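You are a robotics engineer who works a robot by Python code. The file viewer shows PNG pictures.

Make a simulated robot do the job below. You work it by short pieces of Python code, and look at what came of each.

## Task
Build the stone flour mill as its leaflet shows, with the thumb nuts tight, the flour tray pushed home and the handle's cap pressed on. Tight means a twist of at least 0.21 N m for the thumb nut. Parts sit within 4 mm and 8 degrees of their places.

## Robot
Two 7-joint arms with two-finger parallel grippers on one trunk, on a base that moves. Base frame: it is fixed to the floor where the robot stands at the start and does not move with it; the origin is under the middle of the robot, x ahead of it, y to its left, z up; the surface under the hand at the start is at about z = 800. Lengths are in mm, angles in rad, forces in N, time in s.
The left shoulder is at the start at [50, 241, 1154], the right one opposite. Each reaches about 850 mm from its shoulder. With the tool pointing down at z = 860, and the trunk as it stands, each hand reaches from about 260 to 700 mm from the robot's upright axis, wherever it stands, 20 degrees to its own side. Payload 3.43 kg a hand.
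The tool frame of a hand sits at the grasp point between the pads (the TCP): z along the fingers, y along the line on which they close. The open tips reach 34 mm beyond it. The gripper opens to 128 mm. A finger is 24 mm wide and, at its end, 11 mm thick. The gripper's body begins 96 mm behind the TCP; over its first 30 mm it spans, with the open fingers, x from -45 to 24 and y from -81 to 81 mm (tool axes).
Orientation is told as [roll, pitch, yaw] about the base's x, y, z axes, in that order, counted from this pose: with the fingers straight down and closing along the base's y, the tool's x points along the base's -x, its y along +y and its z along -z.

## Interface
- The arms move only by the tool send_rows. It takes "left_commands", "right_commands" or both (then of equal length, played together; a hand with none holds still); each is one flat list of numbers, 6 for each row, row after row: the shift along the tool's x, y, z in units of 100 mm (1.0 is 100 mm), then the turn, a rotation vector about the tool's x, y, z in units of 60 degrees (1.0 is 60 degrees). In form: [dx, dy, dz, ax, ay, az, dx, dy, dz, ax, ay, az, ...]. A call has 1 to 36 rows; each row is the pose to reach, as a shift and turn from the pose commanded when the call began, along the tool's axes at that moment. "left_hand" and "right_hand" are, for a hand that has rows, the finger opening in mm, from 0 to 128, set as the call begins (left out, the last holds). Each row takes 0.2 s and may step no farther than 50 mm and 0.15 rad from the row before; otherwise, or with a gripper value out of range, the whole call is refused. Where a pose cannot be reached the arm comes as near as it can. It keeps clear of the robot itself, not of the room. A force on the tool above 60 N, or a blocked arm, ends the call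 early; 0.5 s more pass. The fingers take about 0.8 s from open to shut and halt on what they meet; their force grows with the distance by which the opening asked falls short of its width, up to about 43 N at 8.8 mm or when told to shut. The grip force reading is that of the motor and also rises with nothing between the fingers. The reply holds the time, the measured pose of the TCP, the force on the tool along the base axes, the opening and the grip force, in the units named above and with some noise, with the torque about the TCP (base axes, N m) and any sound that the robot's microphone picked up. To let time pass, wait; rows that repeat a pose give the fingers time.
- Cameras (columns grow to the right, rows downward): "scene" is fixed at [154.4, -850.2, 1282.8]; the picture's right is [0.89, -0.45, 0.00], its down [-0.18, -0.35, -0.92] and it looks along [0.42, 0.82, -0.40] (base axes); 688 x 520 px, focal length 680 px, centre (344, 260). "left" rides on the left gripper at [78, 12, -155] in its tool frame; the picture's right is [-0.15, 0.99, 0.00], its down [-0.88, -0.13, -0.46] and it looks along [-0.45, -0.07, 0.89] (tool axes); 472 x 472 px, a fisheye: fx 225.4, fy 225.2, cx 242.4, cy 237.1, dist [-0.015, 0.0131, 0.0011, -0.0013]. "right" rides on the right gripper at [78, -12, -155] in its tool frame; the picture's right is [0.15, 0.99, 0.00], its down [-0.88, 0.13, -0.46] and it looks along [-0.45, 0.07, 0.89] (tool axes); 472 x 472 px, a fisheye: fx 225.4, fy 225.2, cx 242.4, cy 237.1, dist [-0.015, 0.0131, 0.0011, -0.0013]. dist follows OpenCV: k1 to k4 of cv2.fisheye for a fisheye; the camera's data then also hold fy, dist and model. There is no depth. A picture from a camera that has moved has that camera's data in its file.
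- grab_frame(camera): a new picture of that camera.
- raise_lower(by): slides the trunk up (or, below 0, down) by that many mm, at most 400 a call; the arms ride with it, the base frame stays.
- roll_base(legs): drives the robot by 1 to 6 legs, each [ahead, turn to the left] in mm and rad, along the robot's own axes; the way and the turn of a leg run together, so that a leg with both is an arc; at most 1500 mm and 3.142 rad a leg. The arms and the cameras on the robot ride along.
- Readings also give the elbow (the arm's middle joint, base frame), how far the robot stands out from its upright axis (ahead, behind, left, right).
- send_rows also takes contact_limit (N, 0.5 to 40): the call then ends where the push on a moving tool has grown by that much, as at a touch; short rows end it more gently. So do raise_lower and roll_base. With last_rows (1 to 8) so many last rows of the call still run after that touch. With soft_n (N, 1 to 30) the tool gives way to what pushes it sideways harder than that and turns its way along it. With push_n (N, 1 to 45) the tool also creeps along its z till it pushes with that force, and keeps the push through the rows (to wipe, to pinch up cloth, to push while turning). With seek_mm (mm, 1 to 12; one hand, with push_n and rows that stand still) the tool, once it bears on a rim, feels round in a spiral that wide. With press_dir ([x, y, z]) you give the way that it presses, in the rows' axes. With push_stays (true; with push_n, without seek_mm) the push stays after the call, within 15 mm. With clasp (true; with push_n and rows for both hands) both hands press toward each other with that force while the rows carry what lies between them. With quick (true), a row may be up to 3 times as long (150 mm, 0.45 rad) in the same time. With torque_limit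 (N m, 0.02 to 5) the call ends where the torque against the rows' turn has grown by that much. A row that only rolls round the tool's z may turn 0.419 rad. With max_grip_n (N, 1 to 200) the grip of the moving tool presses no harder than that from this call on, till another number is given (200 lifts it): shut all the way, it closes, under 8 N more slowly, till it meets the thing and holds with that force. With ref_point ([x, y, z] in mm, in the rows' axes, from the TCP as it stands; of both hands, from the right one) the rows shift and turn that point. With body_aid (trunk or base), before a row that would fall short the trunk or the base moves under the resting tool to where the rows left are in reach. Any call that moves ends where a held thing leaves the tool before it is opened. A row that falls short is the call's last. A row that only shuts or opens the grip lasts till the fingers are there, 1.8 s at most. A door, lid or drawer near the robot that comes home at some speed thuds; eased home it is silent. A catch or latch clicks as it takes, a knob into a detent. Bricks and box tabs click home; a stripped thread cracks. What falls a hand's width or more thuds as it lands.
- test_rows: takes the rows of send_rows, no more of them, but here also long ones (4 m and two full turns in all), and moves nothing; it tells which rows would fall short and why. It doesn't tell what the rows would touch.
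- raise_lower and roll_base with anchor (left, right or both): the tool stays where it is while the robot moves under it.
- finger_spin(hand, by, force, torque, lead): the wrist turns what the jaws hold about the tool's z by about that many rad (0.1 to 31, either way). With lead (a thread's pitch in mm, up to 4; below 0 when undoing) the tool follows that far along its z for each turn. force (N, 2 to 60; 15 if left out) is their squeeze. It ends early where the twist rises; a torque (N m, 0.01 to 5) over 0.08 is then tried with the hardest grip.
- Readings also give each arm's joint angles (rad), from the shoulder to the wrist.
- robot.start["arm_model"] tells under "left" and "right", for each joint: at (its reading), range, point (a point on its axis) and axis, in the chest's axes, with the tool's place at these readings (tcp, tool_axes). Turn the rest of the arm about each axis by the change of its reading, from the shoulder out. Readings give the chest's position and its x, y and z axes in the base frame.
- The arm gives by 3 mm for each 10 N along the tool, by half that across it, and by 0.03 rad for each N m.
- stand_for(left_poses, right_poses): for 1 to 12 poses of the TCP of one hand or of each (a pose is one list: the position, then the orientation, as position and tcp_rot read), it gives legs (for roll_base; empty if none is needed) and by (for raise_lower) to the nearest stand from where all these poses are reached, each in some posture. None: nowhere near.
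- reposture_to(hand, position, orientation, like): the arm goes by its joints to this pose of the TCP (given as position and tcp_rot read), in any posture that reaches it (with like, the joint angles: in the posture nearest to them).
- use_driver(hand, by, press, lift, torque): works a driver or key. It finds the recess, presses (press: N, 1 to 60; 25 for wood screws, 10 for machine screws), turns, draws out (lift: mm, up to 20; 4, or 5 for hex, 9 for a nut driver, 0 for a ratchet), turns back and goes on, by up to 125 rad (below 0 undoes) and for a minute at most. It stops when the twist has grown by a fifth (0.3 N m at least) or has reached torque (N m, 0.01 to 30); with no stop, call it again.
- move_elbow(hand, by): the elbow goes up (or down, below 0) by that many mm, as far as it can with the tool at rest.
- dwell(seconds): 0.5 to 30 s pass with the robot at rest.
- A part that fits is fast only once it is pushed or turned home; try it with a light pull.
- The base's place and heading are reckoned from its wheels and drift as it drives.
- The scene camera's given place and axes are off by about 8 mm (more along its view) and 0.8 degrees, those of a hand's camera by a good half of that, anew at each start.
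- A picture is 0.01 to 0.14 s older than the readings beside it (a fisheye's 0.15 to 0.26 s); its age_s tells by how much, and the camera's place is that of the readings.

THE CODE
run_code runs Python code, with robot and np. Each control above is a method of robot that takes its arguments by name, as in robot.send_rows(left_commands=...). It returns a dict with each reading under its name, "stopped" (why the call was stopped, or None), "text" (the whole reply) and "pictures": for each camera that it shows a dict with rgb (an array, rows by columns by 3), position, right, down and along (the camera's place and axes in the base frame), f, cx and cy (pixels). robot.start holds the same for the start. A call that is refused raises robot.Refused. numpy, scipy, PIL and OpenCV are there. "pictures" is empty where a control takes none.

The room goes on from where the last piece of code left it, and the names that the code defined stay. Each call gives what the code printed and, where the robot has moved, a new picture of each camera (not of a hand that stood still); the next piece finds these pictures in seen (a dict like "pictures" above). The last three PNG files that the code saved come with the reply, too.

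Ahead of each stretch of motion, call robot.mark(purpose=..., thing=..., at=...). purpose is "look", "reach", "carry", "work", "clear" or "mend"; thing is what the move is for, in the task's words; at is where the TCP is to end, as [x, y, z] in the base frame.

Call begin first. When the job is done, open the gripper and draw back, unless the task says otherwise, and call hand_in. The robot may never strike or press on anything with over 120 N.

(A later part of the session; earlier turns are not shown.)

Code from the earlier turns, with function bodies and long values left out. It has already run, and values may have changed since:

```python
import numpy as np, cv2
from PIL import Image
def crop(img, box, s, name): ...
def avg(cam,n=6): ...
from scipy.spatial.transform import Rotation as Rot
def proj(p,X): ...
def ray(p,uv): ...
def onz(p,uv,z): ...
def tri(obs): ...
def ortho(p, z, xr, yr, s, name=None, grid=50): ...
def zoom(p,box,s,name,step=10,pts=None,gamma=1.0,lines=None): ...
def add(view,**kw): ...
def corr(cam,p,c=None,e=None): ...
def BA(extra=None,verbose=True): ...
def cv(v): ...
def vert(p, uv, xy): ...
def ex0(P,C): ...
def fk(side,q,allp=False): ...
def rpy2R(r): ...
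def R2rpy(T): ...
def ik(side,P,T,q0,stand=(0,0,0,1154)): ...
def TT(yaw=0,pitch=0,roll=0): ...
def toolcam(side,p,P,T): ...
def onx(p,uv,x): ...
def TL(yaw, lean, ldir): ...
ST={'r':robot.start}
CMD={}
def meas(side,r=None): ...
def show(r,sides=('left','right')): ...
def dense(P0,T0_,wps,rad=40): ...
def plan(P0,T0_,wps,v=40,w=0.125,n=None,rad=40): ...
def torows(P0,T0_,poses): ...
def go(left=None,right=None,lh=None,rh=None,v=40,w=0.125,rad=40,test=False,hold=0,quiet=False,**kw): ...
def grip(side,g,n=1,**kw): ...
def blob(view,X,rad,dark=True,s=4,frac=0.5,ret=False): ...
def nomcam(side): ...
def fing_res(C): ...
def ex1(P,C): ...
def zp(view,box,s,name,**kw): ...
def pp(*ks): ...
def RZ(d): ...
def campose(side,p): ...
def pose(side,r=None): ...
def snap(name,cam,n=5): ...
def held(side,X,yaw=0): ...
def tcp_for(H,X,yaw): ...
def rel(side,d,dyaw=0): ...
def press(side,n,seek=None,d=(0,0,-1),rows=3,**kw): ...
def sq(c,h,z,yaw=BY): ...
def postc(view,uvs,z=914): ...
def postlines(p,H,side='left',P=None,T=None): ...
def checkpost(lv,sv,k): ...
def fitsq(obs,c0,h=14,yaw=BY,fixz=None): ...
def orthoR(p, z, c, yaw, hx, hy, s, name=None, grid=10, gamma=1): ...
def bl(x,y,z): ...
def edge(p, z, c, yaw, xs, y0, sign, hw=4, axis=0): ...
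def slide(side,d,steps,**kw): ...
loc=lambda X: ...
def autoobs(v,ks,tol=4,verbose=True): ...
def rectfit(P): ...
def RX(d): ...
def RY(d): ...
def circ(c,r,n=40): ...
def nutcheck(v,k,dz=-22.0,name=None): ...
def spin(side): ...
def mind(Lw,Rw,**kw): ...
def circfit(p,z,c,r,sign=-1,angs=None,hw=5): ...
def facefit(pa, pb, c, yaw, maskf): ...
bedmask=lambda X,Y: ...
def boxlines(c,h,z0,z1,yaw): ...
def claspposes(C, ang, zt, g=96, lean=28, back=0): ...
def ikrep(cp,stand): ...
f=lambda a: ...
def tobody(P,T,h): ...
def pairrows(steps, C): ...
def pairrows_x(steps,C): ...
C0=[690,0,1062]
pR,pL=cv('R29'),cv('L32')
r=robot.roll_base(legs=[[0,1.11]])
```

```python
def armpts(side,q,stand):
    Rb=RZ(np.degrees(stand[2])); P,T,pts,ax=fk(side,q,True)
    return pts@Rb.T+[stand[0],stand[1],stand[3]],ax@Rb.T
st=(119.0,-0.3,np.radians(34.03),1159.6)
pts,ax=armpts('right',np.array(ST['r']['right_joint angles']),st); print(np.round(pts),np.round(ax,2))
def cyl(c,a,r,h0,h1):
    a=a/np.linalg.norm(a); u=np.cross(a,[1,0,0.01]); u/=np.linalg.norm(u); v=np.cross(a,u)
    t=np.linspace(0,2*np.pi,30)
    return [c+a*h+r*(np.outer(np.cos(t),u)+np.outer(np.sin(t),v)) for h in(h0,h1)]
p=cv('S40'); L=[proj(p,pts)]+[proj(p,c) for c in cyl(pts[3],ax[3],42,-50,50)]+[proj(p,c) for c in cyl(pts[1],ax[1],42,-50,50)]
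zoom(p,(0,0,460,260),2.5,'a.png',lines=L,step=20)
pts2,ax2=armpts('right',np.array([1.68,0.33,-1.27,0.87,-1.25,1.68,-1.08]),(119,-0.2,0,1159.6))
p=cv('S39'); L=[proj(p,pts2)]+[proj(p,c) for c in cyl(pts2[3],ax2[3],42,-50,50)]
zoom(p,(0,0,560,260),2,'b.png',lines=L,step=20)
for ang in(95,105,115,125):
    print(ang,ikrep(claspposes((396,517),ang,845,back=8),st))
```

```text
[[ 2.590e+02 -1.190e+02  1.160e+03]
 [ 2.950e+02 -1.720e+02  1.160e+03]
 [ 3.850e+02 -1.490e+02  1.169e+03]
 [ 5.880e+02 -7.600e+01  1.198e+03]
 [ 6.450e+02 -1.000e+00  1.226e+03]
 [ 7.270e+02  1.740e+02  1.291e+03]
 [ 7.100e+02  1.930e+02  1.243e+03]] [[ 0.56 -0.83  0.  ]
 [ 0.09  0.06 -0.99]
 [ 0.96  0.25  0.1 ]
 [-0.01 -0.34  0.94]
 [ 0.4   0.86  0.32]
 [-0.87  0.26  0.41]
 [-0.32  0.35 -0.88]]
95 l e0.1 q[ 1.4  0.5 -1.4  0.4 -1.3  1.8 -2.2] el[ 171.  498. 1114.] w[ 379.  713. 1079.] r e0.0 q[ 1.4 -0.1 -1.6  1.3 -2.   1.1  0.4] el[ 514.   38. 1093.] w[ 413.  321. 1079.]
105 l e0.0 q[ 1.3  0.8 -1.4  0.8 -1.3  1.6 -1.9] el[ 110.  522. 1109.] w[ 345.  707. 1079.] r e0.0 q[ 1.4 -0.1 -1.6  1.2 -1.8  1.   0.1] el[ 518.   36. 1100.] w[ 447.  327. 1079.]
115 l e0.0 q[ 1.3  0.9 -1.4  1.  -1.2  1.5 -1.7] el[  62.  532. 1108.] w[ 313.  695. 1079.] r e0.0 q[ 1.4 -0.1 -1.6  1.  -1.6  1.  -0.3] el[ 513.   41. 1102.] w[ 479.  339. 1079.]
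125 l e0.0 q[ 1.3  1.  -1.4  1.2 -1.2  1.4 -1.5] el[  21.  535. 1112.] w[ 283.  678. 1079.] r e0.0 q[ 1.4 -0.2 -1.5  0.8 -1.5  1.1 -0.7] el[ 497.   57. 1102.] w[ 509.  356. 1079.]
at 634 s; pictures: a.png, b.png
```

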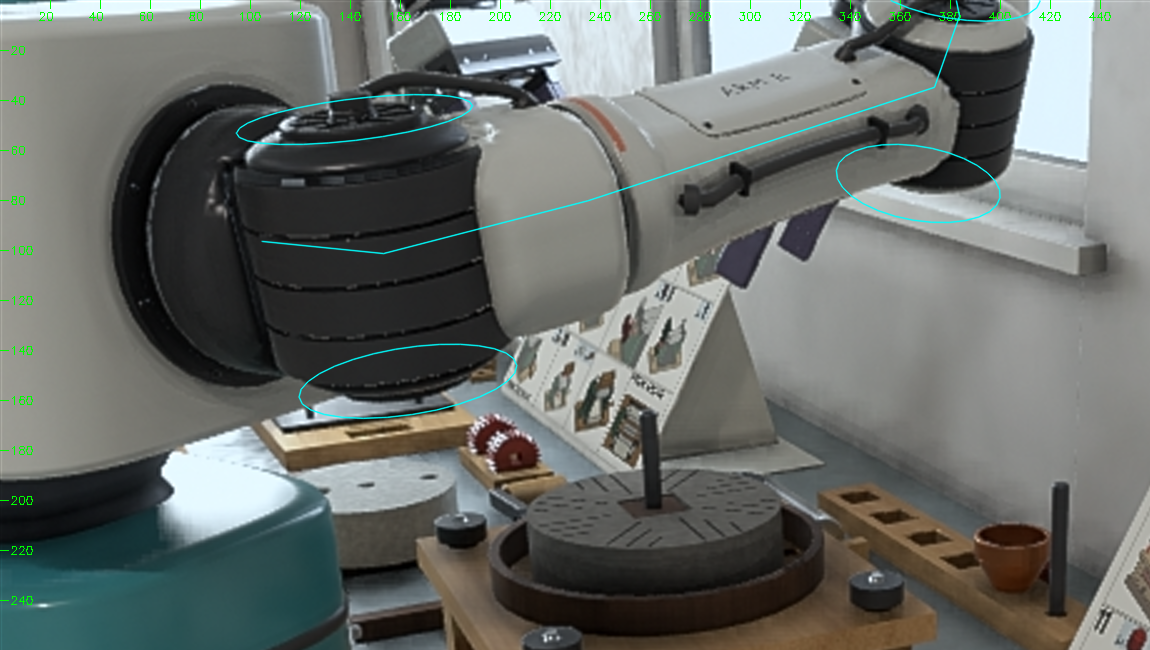

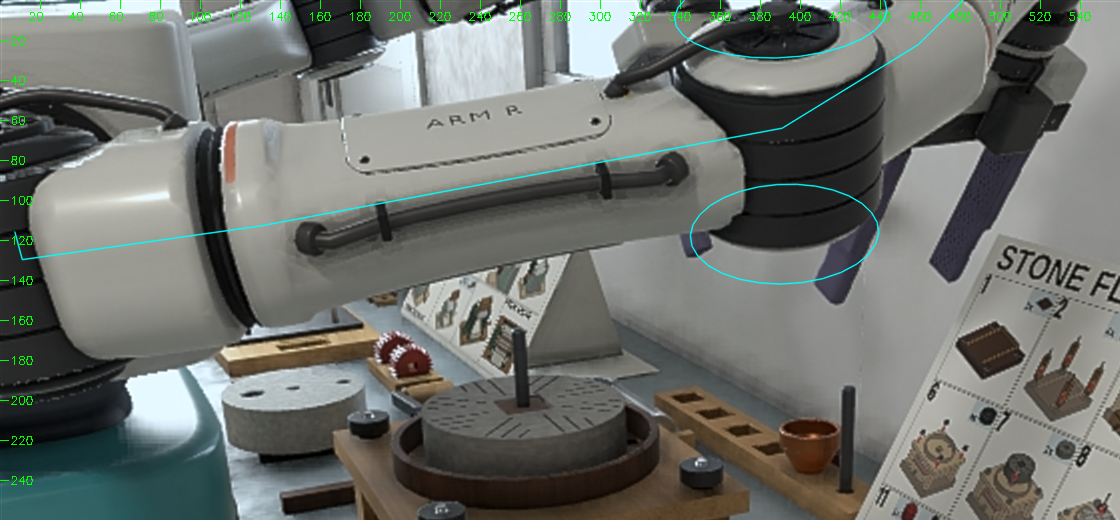

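```python
H0=34.03
def now(P,T,h=0):
    # a pose wanted at base heading h, as it lies at the present heading
    return np.array([119,-0.3,0])+RZ(H0-h)@(P-[119,-0.3,0]),RZ(H0-h)@T
for lean in(22,26):
  for ang in(112,118,124,130):
    W={s:[claspposes((396,517),ang,z,lean=lean,back=b)[s] for z,b in((900,12),(845,10),(845,-10),(960,-10))] for s in('left','right')}
    print(lean,ang,end=' '); go(left=W['left'],right=W['right'],test=True)
    print('    ',ikrep(claspposes((396,517),ang,845,lean=lean,back=10),st))
for lean in(22,26):
  for h in(0,-12):
    for ang in(32,45):
      print(lean,h,ang,ikrep(claspposes((463,16),ang,1005,lean=lean),(119,0,np.radians(h),1159.6)))
      W={s:[now(*claspposes((463,16),a,z,lean=lean,back=b)[s],h) for a,z,b in((70,1075,-8),(ang,1075,-8),(ang,1005,-8),(ang,1005,15))] for s in('left','right')}
      print('    ',end=''); go(left=W['left'],right=W['right'],test=True)
```

```text
22 112 14 rows; every row is in reach
     l e0.0 q[ 1.4  0.9 -1.4  1.  -1.3  1.5 -1.7] el[  69.  532. 1117.] w[ 331.  678. 1092.] r e0.0 q[ 1.4 -0.2 -1.6  1.  -1.6  1.1 -0.2] el[ 498.   59. 1116.] w[ 461.  356. 1092.]
22 118 14 rows; every row is in reach
     l e0.0 q[ 1.3  1.  -1.4  1.2 -1.3  1.5 -1.5] el[  48.  535. 1118.] w[ 315.  670. 1092.] r e0.0 q[ 1.4 -0.2 -1.6  0.9 -1.5  1.1 -0.4] el[ 491.   65. 1115.] w[ 477.  364. 1092.]
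22 124 14 rows; right hand would fall short: row 11, 12, 13, 14 (row 11: the arm would meet the robot's body; short by 15.0 mm and 0.0 rad; no clear posture reaches the last pose from here; it does with the base 100.0 mm ahead and 0.0 to the left; it does with the tool turned by [0.506, -0.07, -0.14] rad about the base axes; with body_aid the robot looks for a place from which the rows are in reach)
     l e0.0 q[ 1.3  1.  -1.4  1.3 -1.3  1.4 -1.4] el[  27.  536. 1120.] w[ 299.  661. 1092.] r e0.0 q[ 1.4 -0.3 -1.6  0.7 -1.5  1.2 -0.6] el[ 480.   74. 1115.] w[ 493.  373. 1092.]
22 130 14 rows; right hand would fall short: row 10, 11, 12, 13, 14 (row 10: the arm would meet the robot's body; short by 35.0 mm and 0.0 rad; no clear posture reaches the last pose from here; it does with the base 100.0 mm ahead and 0.0 to the left; it does with the tool turned by [0.401, 0.332, 0.0] rad about the base axes; with body_aid the robot looks for a place from which the rows are in reach)
     l e0.0 q[ 1.3  1.1 -1.4  1.4 -1.3  1.3 -1.3] el[   8.  536. 1124.] w[ 284.  650. 1092.] r e0.0 q[ 1.4 -0.3 -1.5  0.5 -1.4  1.2 -0.9] el[ 458.   89. 1117.] w[ 508.  384. 1092.]
26 112 14 rows; every row is in reach
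     l e0.0 q[ 1.3  0.9 -1.4  1.  -1.3  1.5 -1.7] el[  74.  531. 1111.] w[ 325.  694. 1083.] r e0.0 q[ 1.4 -0.1 -1.6  1.1 -1.6  1.1 -0.2] el[ 512.   44. 1107.] w[ 467.  340. 1083.]
26 118 14 rows; every row is in reach
     l e0.0 q[ 1.3  1.  -1.4  1.1 -1.2  1.5 -1.6] el[  49.  534. 1112.] w[ 307.  685. 1083.] r e0.0 q[ 1.4 -0.2 -1.6  1.  -1.6  1.1 -0.4] el[ 506.   50. 1107.] w[ 485.  349. 1083.]
26 124 14 rows; every row is in reach
     l e0.0 q[ 1.3  1.  -1.4  1.2 -1.2  1.4 -1.5] el[  25.  535. 1115.] w[ 289.  675. 1083.] r e0.0 q[ 1.4 -0.2 -1.5  0.8 -1.5  1.1 -0.6] el[ 495.   60. 1107.] w[ 503.  359. 1083.]
26 130 14 rows; right hand would fall short: row 11, 12, 13, 14 (row 11: the arm would meet the robot's body; short by 16.0 mm and 0.0 rad; no clear posture reaches the last pose from here; it does with the base 100.0 mm ahead and 0.0 to the left; it does with the tool turned by [0.401, 0.332, 0.0] rad about the base axes; with body_aid the robot looks for a place from which the rows are in reach)
     l e0.0 q[ 1.3  1.1 -1.4  1.3 -1.2  1.3 -1.3] el[   4.  535. 1119.] w[ 274.  663. 1083.] r e0.0 q[ 1.4 -0.3 -1.5  0.6 -1.4  1.2 -0.8] el[ 477.   75. 1108.] w[ 518.  371. 1083.]
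22 0 32 l e0.0 q[ 1.6  0.4 -1.3  1.6 -1.2  1.8 -1.4] el[ 458.  354. 1169.] w[ 602.  103. 1252.] r e0.0 q[ 1.8  0.4 -1.4  2.4 -1.6  1.6  1.5] el[ 452. -343. 1239.] w[ 324.  -71. 1252.]
    15 rows; every row is in reach
22 0 45 l e0.0 q[ 1.6  0.6 -1.3  1.7 -1.2  1.7 -1.1] el[ 443.  387. 1168.] w[ 579.  132. 1252.] r e0.0 q[ 1.8  0.5 -1.3  2.4 -1.5  1.5  1.2] el[ 438. -385. 1219.] w[ 347. -100. 1252.]
    13 rows; every row is in reach
22 -12 32 l e0.0 q[ 1.6  0.8 -1.3  1.8 -1.1  1.7 -1.2] el[ 493.  369. 1164.] w[ 602.  103. 1252.] r e0.0 q[ 1.8  0.2 -1.4  2.3 -1.6  1.5  1.3] el[ 398. -361. 1229.] w[ 324.  -71. 1252.]
    16 rows; every row is in reach
22 -12 45 l e0.0 q[ 1.6  0.9 -1.3  1.9 -1.1  1.7 -1. ] el[ 475.  400. 1166.] w[ 579.  132. 1252.] r e0.0 q[ 1.7  0.4 -1.4  2.3 -1.6  1.5  1. ] el[ 384. -396. 1215.] w[ 347. -100. 1252.]
    14 rows; every row is in reach
26 0 32 l e0.0 q[ 1.6  0.4 -1.3  1.5 -1.1  1.8 -1.4] el[ 458.  354. 1160.] w[ 616.  112. 1243.] r e3.9 q[ 1.7  0.4 -1.3  2.5 -1.7  1.7  1.5] el[ 460. -337. 1213.] w[ 310.  -80. 1243.]
    15 rows; right hand would fall short: row 15 (row 15: joint 4 at its end (1 is at the shoulder); short by 12.0 mm and 0.0 rad; the last pose is in reach with the trunk moved by -50.0 mm; with body_aid the robot looks for a place from which the rows are in reach)
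26 0 45 l e0.0 q[ 1.5  0.6 -1.3  1.7 -1.1  1.7 -1.2] el[ 441.  391. 1159.] w[ 591.  144. 1243.] r e6.5 q[ 1.7  0.5 -1.2  2.5 -1.6  1.6  1.2] el[ 443. -384. 1189.] w[ 335. -112. 1243.]
    13 rows; right hand would fall short: row 13 (row 13: joint 4 at its end (1 is at the shoulder); short by 16.0 mm and 0.0 rad; the last pose is in reach with the trunk moved by -50.0 mm; with body_aid the robot looks for a place from which the rows are in reach)
26 -12 32 l e0.0 q[ 1.5  0.8 -1.3  1.7 -1.1  1.8 -1.3] el[ 492.  372. 1156.] w[ 616.  112. 1243.] r e0.0 q[ 1.7  0.2 -1.3  2.4 -1.7  1.6  1.4] el[ 402. -364. 1206.] w[ 310.  -80. 1243.]
    16 rows; every row is in reach
26 -12 45 l e0.0 q[ 1.5  0.9 -1.3  1.9 -1.1  1.6 -1.1] el[ 471.  406. 1158.] w[ 591.  144. 1243.] r e0.0 q[ 1.7  0.4 -1.3  2.4 -1.7  1.5  1. ] el[ 383. -405. 1195.] w[ 335. -112. 1243.]
    14 rows; every row is in reach
at 634 s; pictures: scene
```

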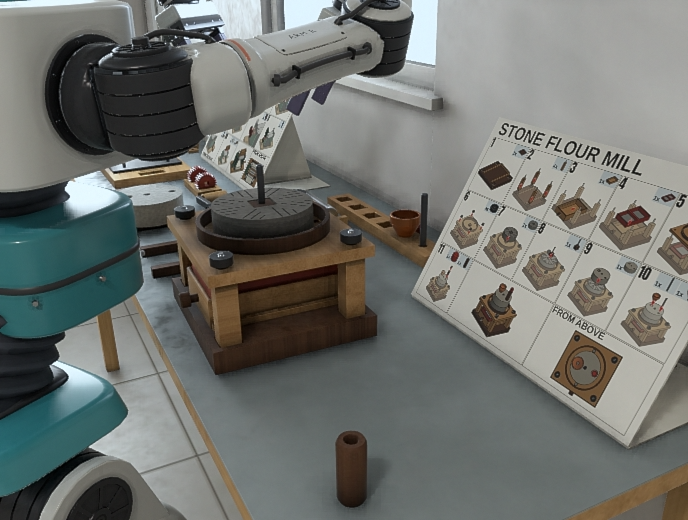

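```python
p=cv('R33'); print('runner',circfit(p,861.7,[396,517],70,-1,np.r_[np.arange(40,200,8)]))
LEAN=24
mid=claspposes((430,480),119,960,lean=25,back=13); cp=claspposes((396,517),116,892,lean=LEAN,back=13)
Lw=[mid['left'],cp['left']]; Rw=[mid['right'],cp['right']]
go(left=Lw,right=Rw,test=True)
robot.mark(purpose='reach',thing='runner stone',at=list(np.round(cp['right'][0],1)))
r=go(left=Lw,right=Rw,v=32,hold=3)
print(r['left_elbow'],r['right_elbow'],r['chest position'])
snap('R34','right'); snap('L38','left'); snap('S41','scene')
```

```text
runner (array([395.07, 520.19,  69.29]), np.float64(0.28))
10 rows; every row is in reach
left err [-1.   0.5 -0.6] [0.3  0.15 0.08]
right err [-0.3 -0.2 -1.1] [-0.15 -0.19  0.13]
t 636.8 stopped: None
left [356.1, 597.3, 917.6] rpy [  0.   23.7 116.1] F [0.3, -0.3, -1.0] M [-0.01, 0.01, -0.01] gap 96.1 grip 0.1 q [ 1.46  0.95 -1.47  1.11 -1.22  1.55 -1.56]
right [434.6, 437.0, 917.1] rpy [  0.1  23.8 -63.8] F [-1.0, 0.1, 0.3] M [0.03, -0.02, 0.02] gap 95.6 grip 0.1 q [ 1.48 -0.15 -1.52  1.01 -1.56  1.18 -0.3 ]
  > left joints allow a turn about the tool's z of: [1.396, -4.712]
  > right joints allow a turn about the tool's z of: [3.316, -2.618]
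  > stops so far: 1
[48.9, 538.8, 1140.9] [509.3, 51.4, 1132.8] [119.0, -0.3, 1159.5]
at 637 s; pictures: scene, right, left
```

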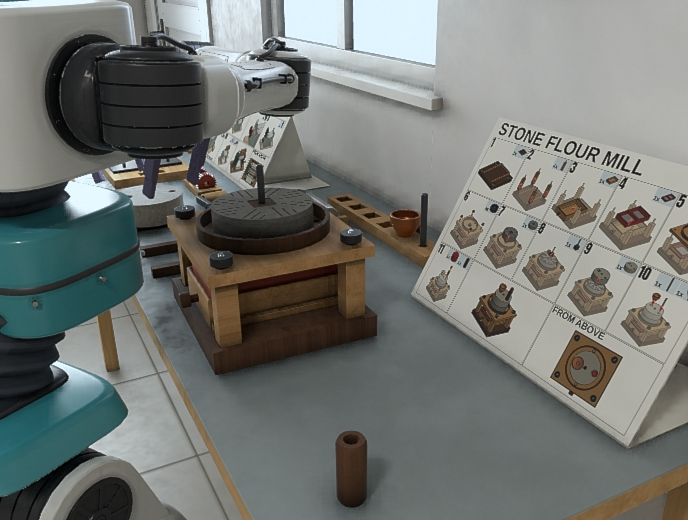

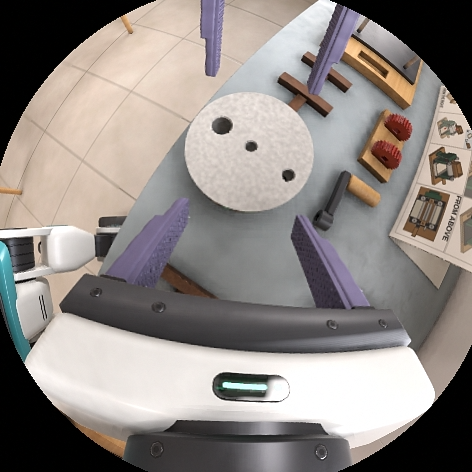

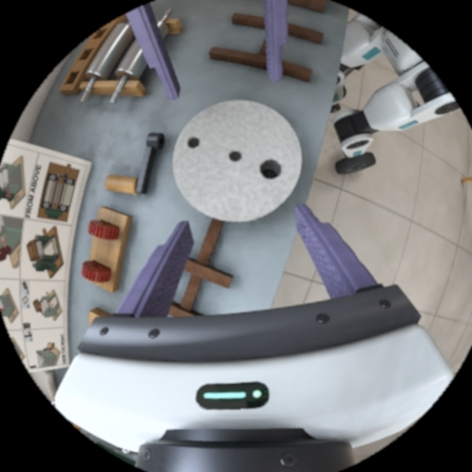

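```python
RH={}
for v in('R34','L38'):
    p=cv(v); print(v,[circfit(p,z,[396,518],70,-1,np.arange(0,360,8)) for z in(859,861.7)])
    for nm,X,rad in(('c',[396,518,861.7],11),('h',[446,514.5,861.7],11),('f',[356.5,520.5,861.7],17)):
        uv,Xb,d=blob(v,X,rad,ret=True); RH[v,nm]=uv[:2]; print('  ',nm,np.round(Xb,1),round(d,1))
for nm in 'chf': print(nm,tri([(cv(v),RH[v,nm]) for v in('R34','L38')]))
Image.fromarray(np.hstack([orthoR(cv(v),861.7,[396,518],0,85,85,4.5,grid=10) for v in('R34','L38')])).save('a.png')
p=cv('S39'); zoom(p,(100,175,200,245),9,'b.png',lines=[proj(p,circ([396,517,z],70)) for z in(861.7,817.7)])
```

```text
R34 [(array([394.28, 519.49,  70.66]), np.float64(0.1)), (array([394.59, 518.54,  69.84]), np.float64(0.1))]
   c [395.2 518.6 861.7] 12.2
   h [444.5 515.3 861.7] 13.2
   f [355.9 521.3 861.7] 21.3
L38 [(array([394.51, 518.83,  70.7 ]), np.float64(0.08)), (array([394.01, 519.57,  69.88]), np.float64(0.08))]
   c [394.3 520.1 861.7] 12.0
   h [443.9 517.  861.7] 12.7
   f [354.9 522.9 861.7] 20.5
c (array([394.86674263, 519.46006476, 859.15610041]), [array([-0.1, -0. ]), array([-0.1,  0. ])])
h (array([444.83634339, 516.22564815, 859.14185997]), [array([0., 0.]), array([ 0., -0.])])
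f (array([355.01586195, 522.2216479 , 858.90801307]), [array([-0.1, -0. ]), array([-0.1,  0. ])])
at 637 s; pictures: a.png, b.png
```

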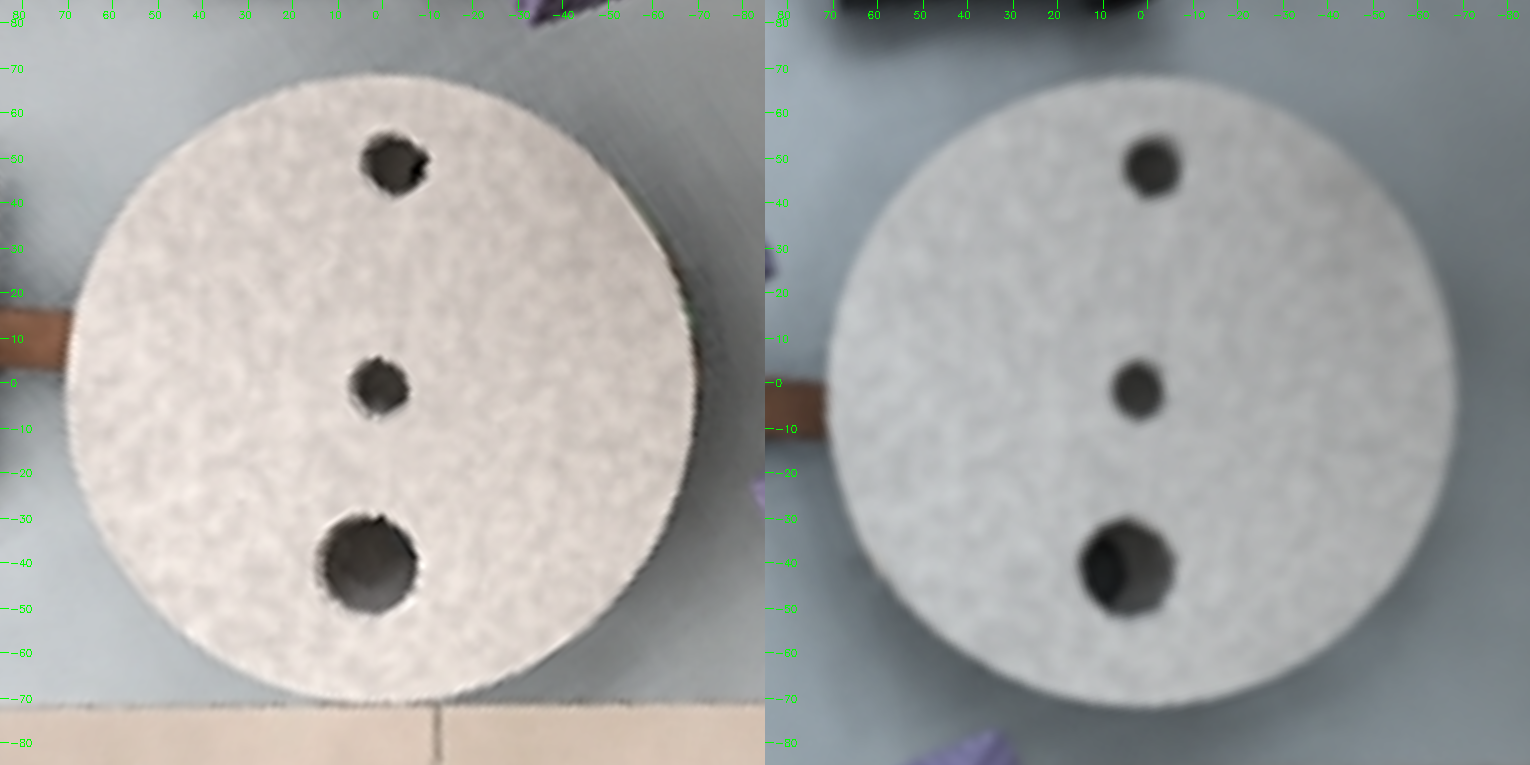

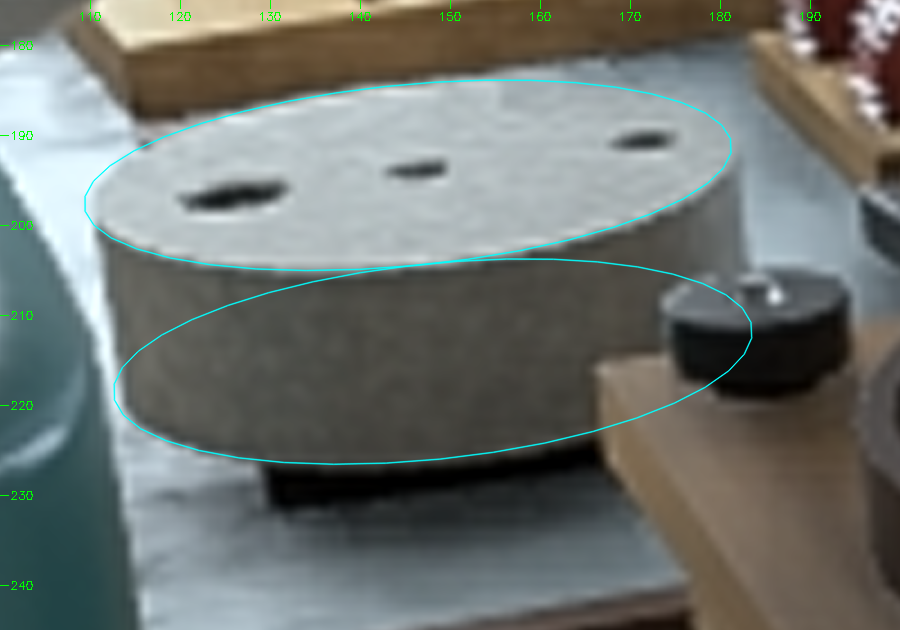

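```python
RC=np.array([394.5,519.1,861.0])
a=claspposes(RC,116,864,lean=LEAN,back=10); cp=claspposes(RC,116,844.5,lean=LEAN,back=5)
robot.mark(purpose='reach',thing='runner stone',at=list(np.round(cp['right'][0],1)))
r=go(left=[a['left'],cp['left']],right=[a['right'],cp['right']],v=15,hold=2)
print(r['left_elbow'],r['right_elbow'],r['chest position'])
snap('R35','right'); snap('L39','left'); snap('S42','scene')
ims=[]
for v in('R35','L39'):
    p=cv(v); print(v,circfit(p,861,RC,70,-1,np.arange(0,360,8))); ims.append(zoom(p,(130,90,350,280),3.5,None,step=0,lines=[proj(p,circ(RC,70))]))
Image.fromarray(np.hstack(ims)).save('a.png')
```

```text
left err [ 0.7 -0.3 -0.8] [0.3  0.15 0.08]
right err [-0.4 -2.4 -0.4] [-0.15 -0.19  0.13]
t 638.3 stopped: None
left [359.8, 591.4, 869.9] rpy [  0.   23.7 116.1] F [-0.6, -0.4, 0.2] M [0.0, 0.0, 0.0] gap 96.1 grip 0.0 q [ 1.37  0.93 -1.48  1.09 -1.23  1.46 -1.6 ]
right [429.5, 444.1, 870.3] rpy [  0.1  23.8 -63.8] F [-0.2, -1.0, 0.0] M [-0.03, -0.02, 0.0] gap 95.6 grip 0.0 q [ 1.4  -0.2  -1.56  0.92 -1.59  1.11 -0.35]
  > left joints allow a turn about the tool's z of: [1.396, -4.712]
  > right joints allow a turn about the tool's z of: [3.316, -2.618]
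  > stops so far: 1
[56.3, 533.9, 1121.5] [496.2, 59.6, 1109.4] [119.0, -0.4, 1159.6]
R35 (array([394.94, 518.31,  70.25]), np.float64(0.09))
L39 (array([394.75, 518.08,  70.15]), np.float64(0.07))
at 638 s; pictures: scene, right, left, a.png
```

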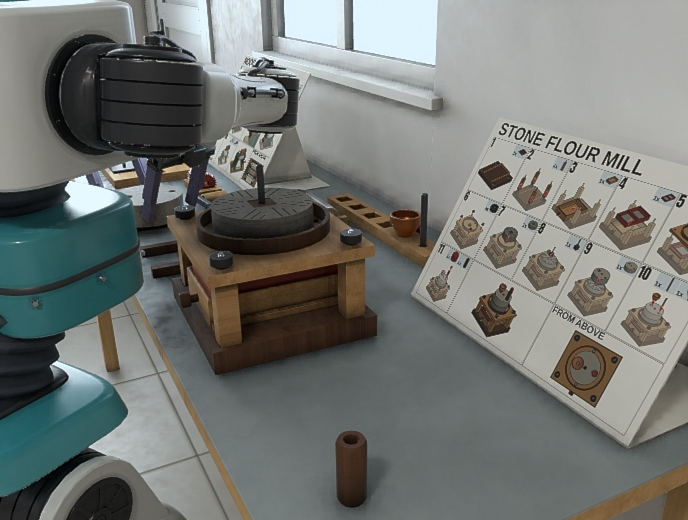

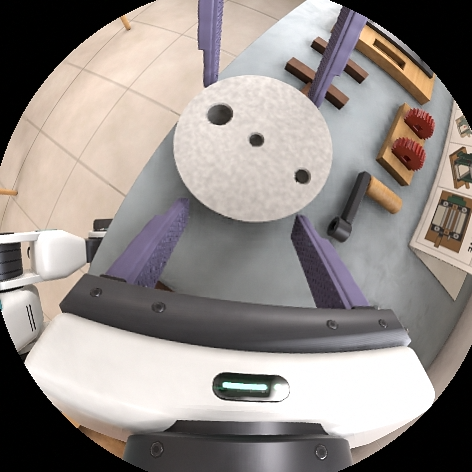

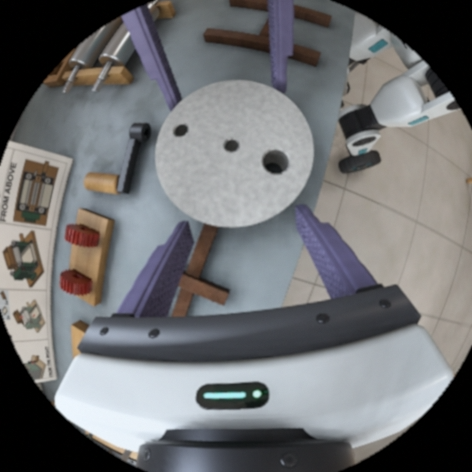

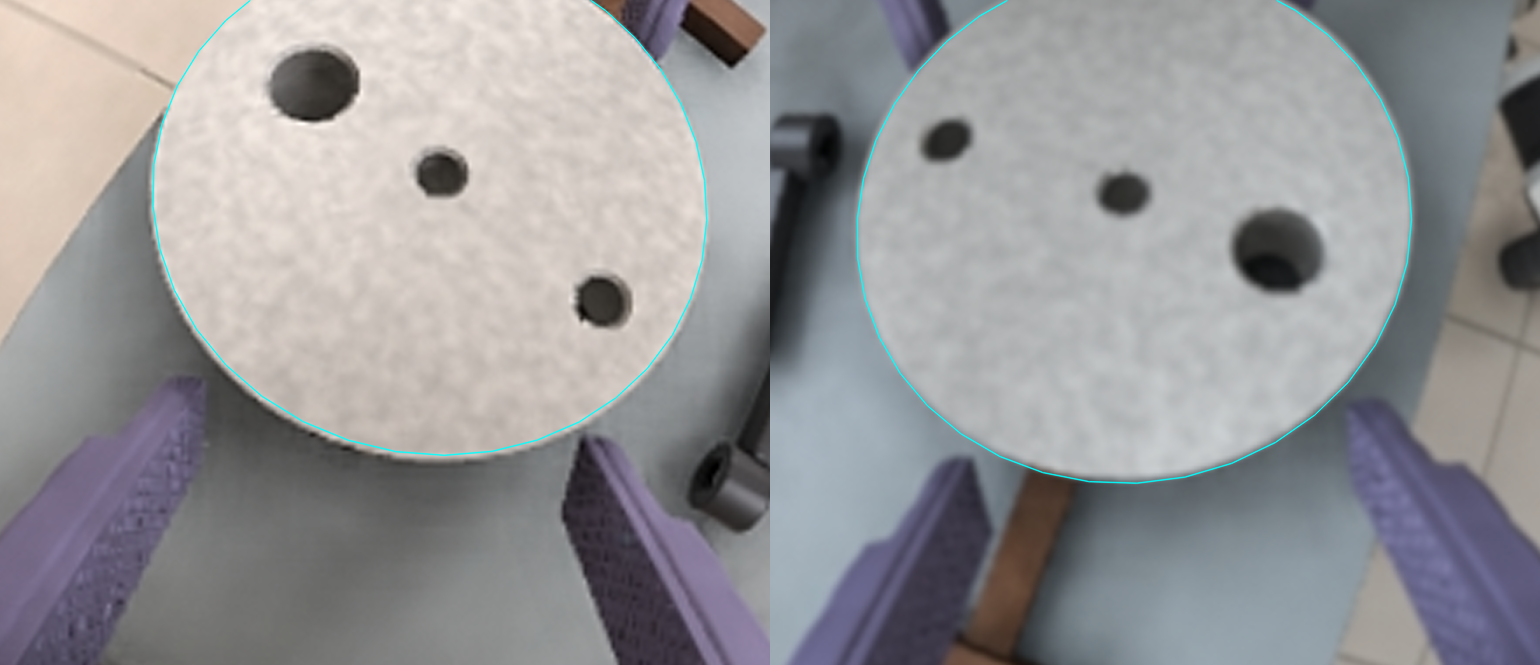

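```python
RC=np.array([394.8,518.2,861.0])
for s in('left','right'): CMD[s]=pose(s)
robot.mark(purpose='work',thing='runner stone',at=list(np.round(CMD['right'][0],1)))
r=robot.send_rows(**pairrows([(np.zeros(3),0)]*8,RC-[0,0,20]),clasp=True,push_n=32); show(r)
print(r['left_mean force'],r['right_mean force'])
for s in('left','right'): CMD[s]=pose(s); print(s,CMD[s][0])
snap('R36','right'); snap('L40','left')
ims=[]
for v in('R36','L40'):
    p=cv(v); print(v,circfit(p,861,RC,70,-1,np.arange(0,360,8))); ims.append(zoom(p,(130,70,350,280),3.5,None,step=0,lines=[proj(p,circ(RC,70))]))
Image.fromarray(np.hstack(ims)).save('a.png')
```

```text
t 640.1 stopped: None
left [359.8, 584.3, 871.9] rpy [-1.000e-01  2.130e+01  1.167e+02] F [-13.9, 26.5, 2.1] M [0.69, 0.3, -0.11] gap 97.5 grip 6.0 q [ 1.38  0.95 -1.48  1.17 -1.27  1.44 -1.52]
right [428.5, 454.5, 870.7] rpy [ -0.5  21.1 -63.4] F [11.7, -33.6, 5.7] M [-0.86, -0.04, 0.58] gap 97.6 grip 8.6 q [ 1.41 -0.3  -1.55  0.75 -1.57  1.17 -0.43]
  > left joints allow a turn about the tool's z of: [1.396, -4.538]
  > right joints allow a turn about the tool's z of: [3.316, -2.443]
  > stops so far: 1
[-7.87, 16.32, 1.23] [6.86, -22.19, 4.9]
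left [360.53682766 584.11121817 871.70574072]
right [428.09007808 454.43746714 871.22808349]
R36 (array([394.83, 519.61,  70.21]), np.float64(0.06))
L40 (array([393.63, 519.1 ,  70.24]), np.float64(0.07))
at 640 s; pictures: scene, right, left, a.png
```

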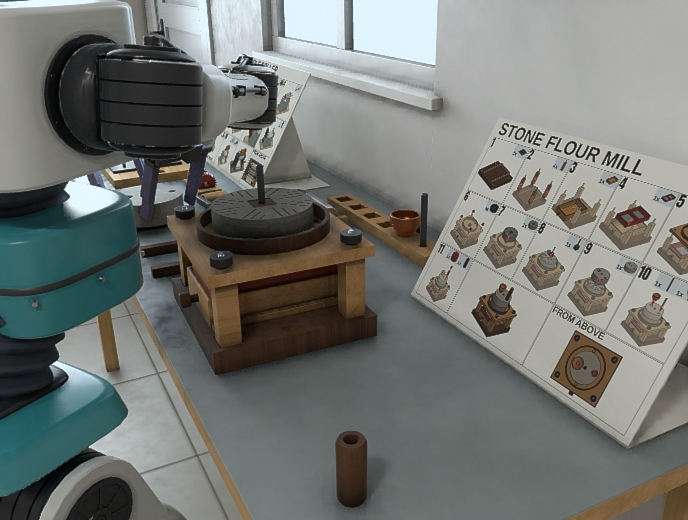

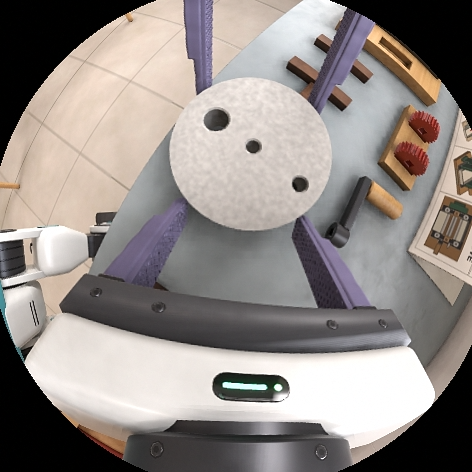

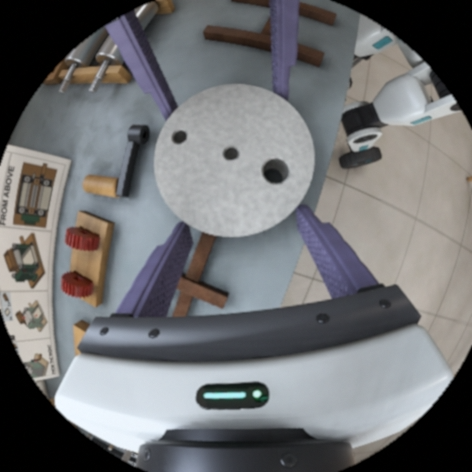

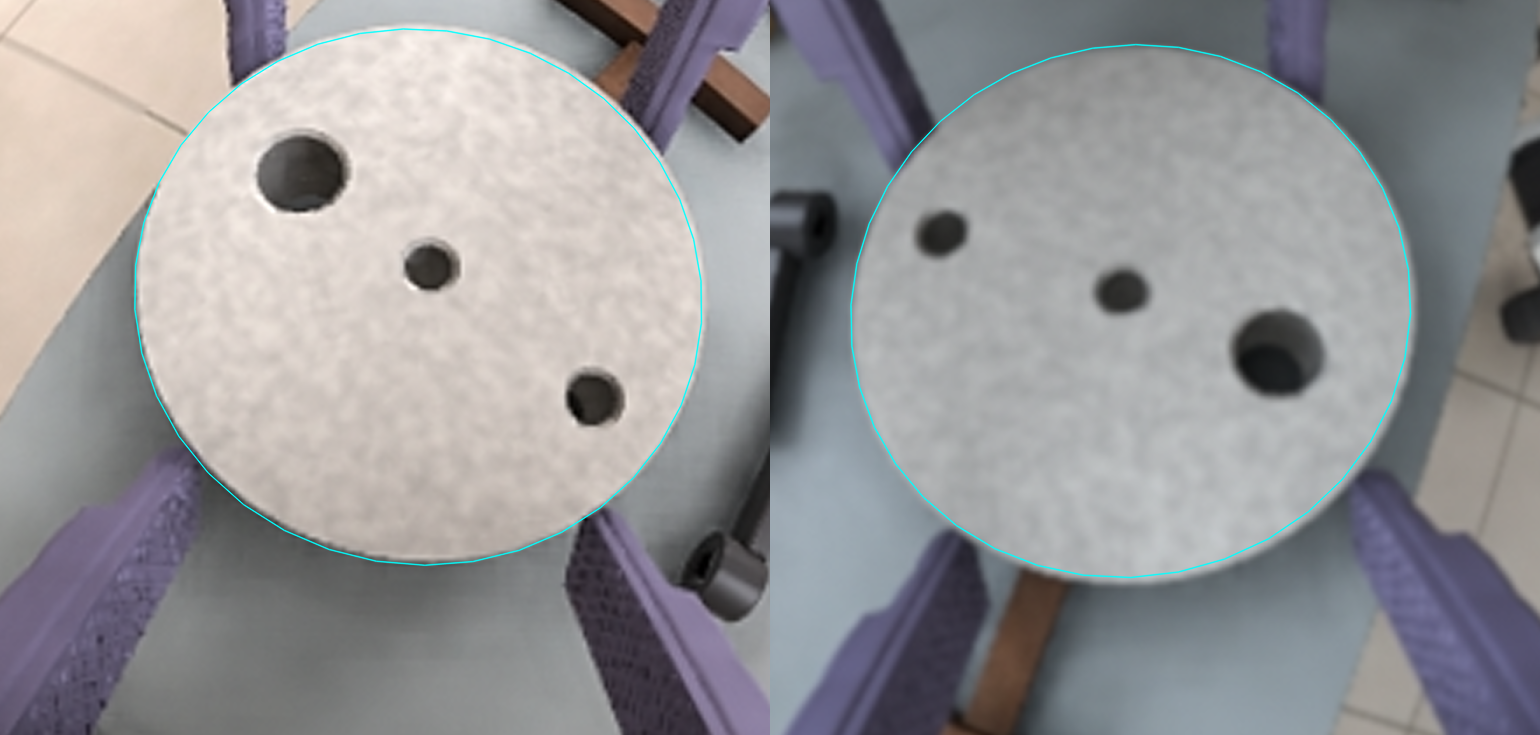

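```python
TC={s:cp[s][1] for s in('left','right')}
for s in('left','right'): CMD[s]=(pose(s)[0],TC[s])
RC=np.array([394.3,519.3,861.0])
HR={s:held(s,RC,-3.8) for s in('left','right')}
steps=[(np.array([0,0,z]),0) for z in(2,5,9,13,16,18,18,18)]
a=pairrows(steps,RC-[0,0,20]); print(robot.test_rows(**a)['text'])
robot.mark(purpose='carry',thing='runner stone',at=list(np.round(CMD['right'][0]+[0,0,18],1)))
r=robot.send_rows(**a,clasp=True,push_n=32); show(r)
print(r.get('left_mean force'),r.get('right_mean force'))
for s in('left','right'): CMD[s]=(pose(s)[0],TC[s]); print(s,CMD[s][0])
snap('R37','right'); snap('L41','left')
def runnerpose(vs,C,yaw):
    out={}
    for nm,off,rad in(('c',0,11),('h',50,11),('f',-40,17)):
        X=np.array(C,float)+RZ(yaw)@[off,0,0]
        out[nm]=tri([(cv(v),blob(v,X,rad)[:2]) for v in vs])[0]
    d=out['h']-out['f']; print('holes',{k:np.round(x,1) for k,x in out.items()},'yaw',round(np.degrees(np.arctan2(d[1],d[0])),1),'tilt',round(np.degrees(d[2]/90),2))
    return out
o0=runnerpose(('R36','L40'),RC,-3.8); o1=runnerpose(('R37','L41'),RC+[0,0,16],-3.8)
for a_,b_ in(('R36','R37'),('L40','L41')):
    print(b_,[np.round(np.array(blob(b_,o1[k],rad)[:2])-blob(a_,o0[k],rad)[:2],2) for k,rad in(('c',11),('h',11),('f',17))])
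```

```text
every row is in reach
t 641.9 stopped: None
left [361.5, 585.0, 882.8] rpy [  0.2  20.5 117.7] F [-10.5, 30.9, -7.9] M [0.92, 0.43, 0.21] gap 98.7 grip 13.2 q [ 1.41  0.95 -1.48  1.2  -1.29  1.46 -1.48]
right [428.4, 456.2, 880.1] rpy [ -0.2  20.2 -63.3] F [11.3, -29.6, -10.0] M [-0.96, -0.48, 0.51] gap 97.7 grip 8.1 q [ 1.43 -0.31 -1.55  0.74 -1.57  1.19 -0.42]
  > left joints allow a turn about the tool's z of: [1.396, -4.538]
  > right joints allow a turn about the tool's z of: [3.316, -2.618]
  > stops so far: 1
[-10.48, 30.61, -7.16] [10.23, -30.47, -9.88]
left [361.75863065 585.33672171 882.99182003]
right [428.50232221 456.46474817 880.4566947 ]
holes {'c': array([394.7, 519.6, 859.9]), 'h': array([444.7, 516.7, 859.6]), 'f': array([354.9, 522.5, 859.3])} yaw -3.7 tilt 0.22
holes {'c': array([396. , 521.7, 867.7]), 'h': array([446.3, 518.5, 867.3]), 'f': array([355.7, 524.5, 867.9])} yaw -3.8 tilt -0.4
R37 [array([0.26, 0.13]), array([0.16, 0.74]), array([-0.39, -0.71])]
L41 [array([0.53, 1.47]), array([1.04, 0.2 ]), array([0.05, 1.89])]
at 642 s; pictures: scene, right, left
```

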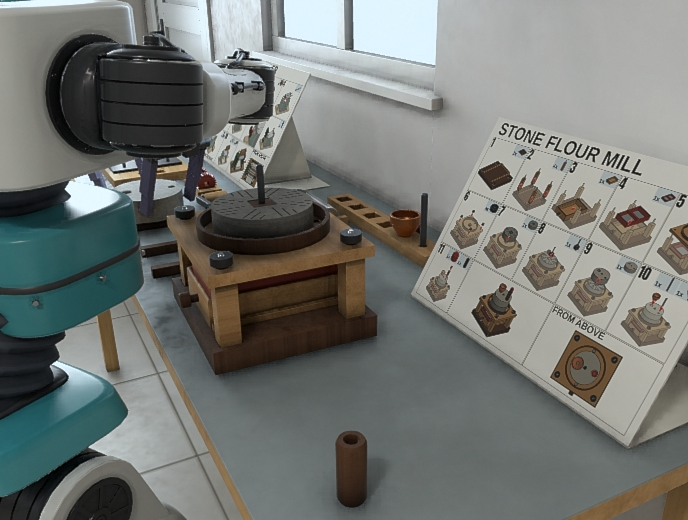

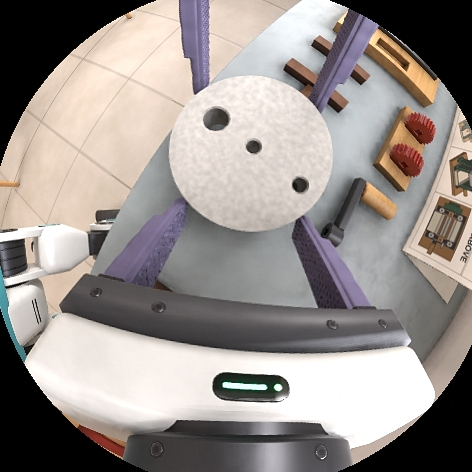

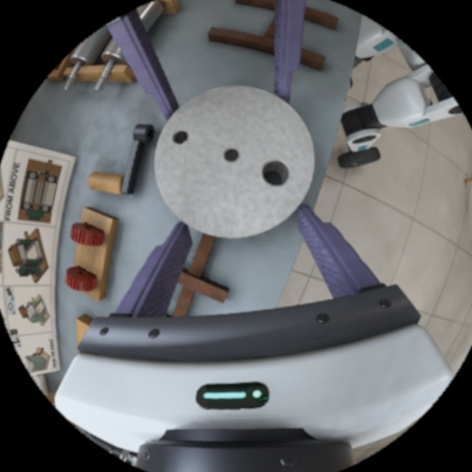

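```python
r=robot.dwell(seconds=3); show(r); print(r.get('left_mean force'),r.get('right_mean force'))
snap('R38','right'); snap('L42','left')
o2=runnerpose(('R38','L42'),o1['c'],-3.8)
for a_,b_ in(('R37','R38'),('L41','L42')):
    print(b_,[np.round(np.array(blob(b_,o2[k],rad)[:2])-blob(a_,o1[k],rad)[:2],2) for k,rad in(('c',11),('h',11),('f',17))],circfit(cv(a_),868.5,o1['c'],70,-1,np.arange(0,360,8)),circfit(cv(b_),868.5,o1['c'],70,-1,np.arange(0,360,8)))
for s in('left','right'): print(pose(s)[0])
```

```text
t 644.9 stopped: None
left [361.6, 585.0, 882.8] rpy [  0.2  20.5 117.7] F [-11.1, 30.5, -8.2] M [0.93, 0.49, 0.17] gap 98.7 grip 12.6 q [ 1.41  0.95 -1.48  1.2  -1.29  1.46 -1.47]
right [428.5, 456.2, 879.8] rpy [ -0.2  20.2 -63.3] F [10.7, -30.8, -10.1] M [-0.97, -0.46, 0.51] gap 97.7 grip 8.3 q [ 1.43 -0.31 -1.55  0.74 -1.57  1.19 -0.42]
  > stops so far: 1
[-10.28, 30.41, -7.69] [10.23, -30.39, -10.09]
holes {'c': array([396. , 521.7, 867.6]), 'h': array([446.5, 518.4, 867. ]), 'f': array([355.8, 524.5, 867.9])} yaw -3.8 tilt -0.57
R38 [array([ 0.03, -0.  ]), array([0.09, 0.19]), array([ 0.05, -0.05])] (array([395.45, 522.12,  71.28]), np.float64(0.17)) (array([395.49, 522.17,  71.32]), np.float64(0.19))
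L42 [array([0.04, 0.  ]), array([ 0.05, -0.04]), array([ 0.01, -0.01])] (array([395.28, 521.64,  70.77]), np.float64(0.17)) (array([395.3 , 521.71,  70.66]), np.float64(0.19))
[361.80631069 585.32485668 882.95666428]
[428.55496295 456.46870576 880.22717458]
at 645 s; pictures: scene
```

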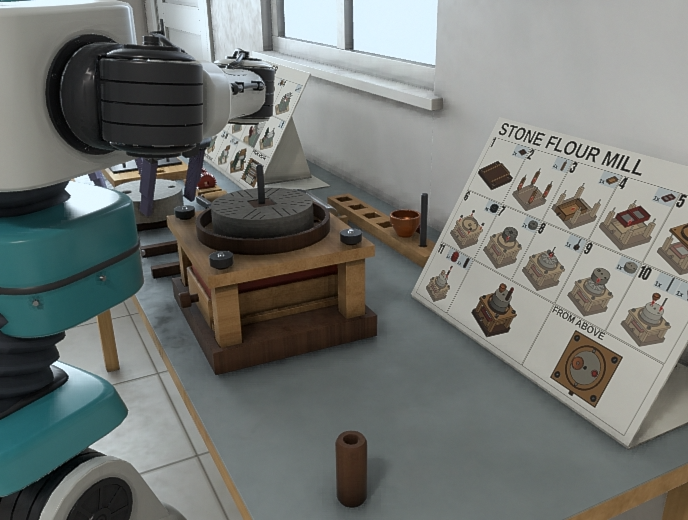

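```python
def pairpath(wps,v=18,wd=2.6,hold=2,rad=40):
    # wps: list of (shift, yaw) way points from (0,0); gives smooth steps
    ps=plan(np.zeros(3),np.eye(3),[(np.array(w[0],float),RZ(w[1]))+tuple(w[2:]) for w in wps],v=v,w=np.radians(wd),rad=rad)
    st=[(P,np.degrees(Rot.from_matrix(T).as_rotvec()[2])) for P,T in ps]
    return st+[st[-1]]*hold
def pairmove(steps,C,test=False,n=32,**kw):
    a=pairrows(steps,C)
    if test: print(len(steps),'rows',robot.test_rows(**a)['text']); return
    r=robot.send_rows(**a,clasp=True,push_n=n,**kw); show(r); print(r.get('left_mean force'),r.get('right_mean force'))
    for s in('left','right'):
        if not r['stopped']: TC[s]=RZ(steps[-1][1])@TC[s]
        CMD[s]=(pose(s)[0],TC[s]); print(s,np.round(CMD[s][0],1),'cmd-meas rot',np.round(np.degrees(Rot.from_matrix(TC[s]@pose(s)[1].T).as_rotvec()),1))
    return r
Cn=np.array([395.4,521.8,870.5]); tgt=np.array([119,-0.3,0])+RZ(42)@(np.array([462.5,15.5,0])-[119,-0.3,0])+[0,0,1090]
d=tgt-Cn; print(d)
steps=pairpath([([-1,-10,50],-1,30),(d*[0.6,0.55,0.72],-22,60),(d,-46.3)],v=17)
pairmove(steps,Cn-[0,0,20],test=True)
```

```text
[ -31.70201603 -280.51194847  219.5       ]
26 rows right hand would fall short: row 23, 24, 25, 26 (row 23: the arm would meet the robot's body; short by 12.0 mm and 0.035 rad; the last pose is in reach with the trunk moved by 50.0 mm; with body_aid the robot looks for a place from which the rows are in reach)
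at 645 s; pictures: scene
```

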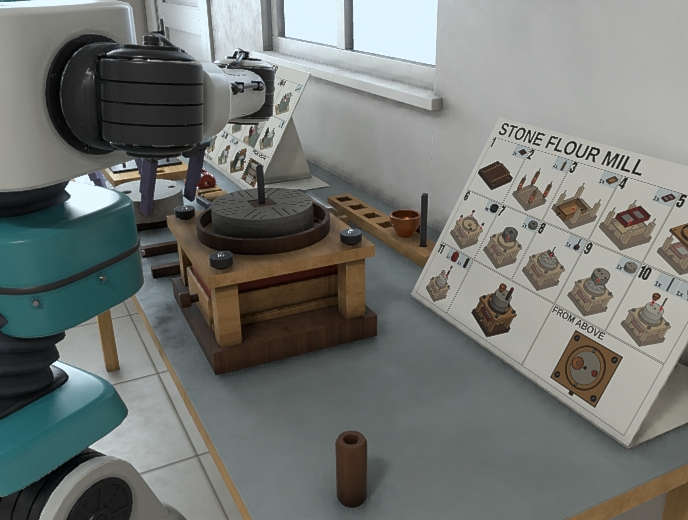

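```python
def target(hf,back):
    # where the spindle will lie, seen from the body now, if the base then turns to hf and backs by `back` along the arc
    hm=(H0+hf)/2; B=np.array([119,-0.3,0])-back*RZ(hm)@[1,0,0]*np.sinc(np.radians(H0-hf)/2/np.pi)
    return np.array([119,-0.3,0])+RZ(H0-hf)@(np.array([462.5,15.5,0])-B)
for hf in(0,-8,-16):
  for back in(0,15,30):
    d=target(hf,back)+[0,0,1090]-Cn; dy=-88.3+(H0-hf)
    steps=pairpath([([-1,-10,50],-1,30),(d*[0.6,0.55,0.72],dy*.47,60),(d,dy)],v=25,wd=4,hold=0)
    steps+=[(d-[0,0,z],dy) for z in(20,45,75)]
    print(hf,back,np.round(d),round(dy,1),end=' '); print(len(steps),robot.test_rows(**pairrows(steps,Cn-[0,0,20]))['text'][:150])
```

```text
0 0 [  -1. -317.  220.] -54.3 22 every row is in reach
0 15 [   9. -305.  220.] -54.3 21 every row is in reach
0 30 [  18. -294.  220.] -54.3 21 every row is in reach
-8 0 [ -32. -280.  220.] -46.3 20 right hand would fall short: row 16, 17, 18 (row 16: the arm would meet the robot's body; short by 10.0 mm and 0.035 rad; another posture of the arm r
-8 15 [ -23. -268.  220.] -46.3 20 right hand would fall short: row 17 (row 17: the arm would meet the robot's body; short by 8.0 mm and 0.035 rad; another posture of the arm reaches th
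-8 30 [ -15. -256.  220.] -46.3 19 every row is in reach
-16 0 [ -68. -249.  220.] -38.3 19 right hand would fall short: row 15, 16 (row 15: the arm would meet the robot's body; short by 5.0 mm and 0.017 rad; another posture of the arm reache
-16 15 [ -60. -236.  220.] -38.3 18 right hand would fall short: row 15 (row 15: the arm would meet the robot's body; short by 4.0 mm and 0.017 rad; another posture of the arm reaches th
-16 30 [ -53. -224.  220.] -38.3 18 every row is in reach
at 645 s; pictures: scene
```

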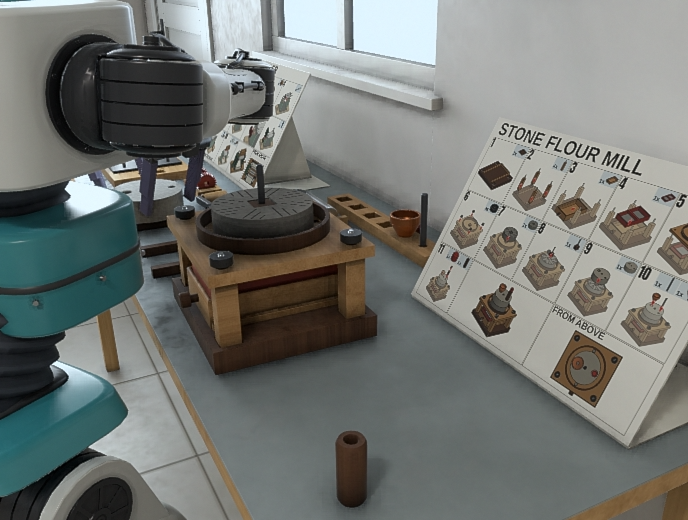

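```python
for hf,back,tot in((0,0,-88.3),(0,0,-86),(0,10,-88.3),(3,0,-88.3)):
  res=[]
  for off in([0,0,0],[-7,0,0],[-12,0,0],[0,7,0],[0,-7,0],[0,-12,0],[0,0,10]):
    d=target(hf,back)+[0,0,1088]-Cn+RZ(H0)@off; dy=tot+(H0-hf)
    steps=pairpath([([-1,-10,50],-1,30),(d*[0.6,0.55,0.72],dy*.47,60),(d,dy)],v=25,wd=4,hold=0)
    steps+=[(d-[0,0,z],dy) for z in(20,45,75)]
    t=robot.test_rows(**pairrows(steps,Cn-[0,0,20]))['text']; res.append('ok' if t.startswith('every') else t[28:110])
  print(hf,back,tot,res)
```

```text
0 0 -88.3 ['ok', 'ok', " row 18, 19, 22 (row 18: the arm would meet the robot's body; short by 5.0 mm and ", " row 18, 19 (row 18: the arm would meet the robot's body; short by 3.0 mm and 0.01", 'ok', 'ok', 'ok']
0 0 -86 ['ok', 'ok', 'ok', 'ok', 'ok', 'ok', 'ok']
0 10 -88.3 ['ok', 'ok', " row 19 (row 19: the arm would meet the robot's body; short by 4.0 mm and 0.017 ra", " row 18 (row 18: the arm would meet the robot's body; short by 4.0 mm and 0.017 ra", 'ok', 'ok', 'ok']
3 0 -88.3 ['ok', 'ok', " row 22 (row 22: the arm would meet the robot's body; short by 16.0 mm and 0.0 rad", 'ok', 'ok', 'ok', 'ok']
at 645 s; pictures: scene
```

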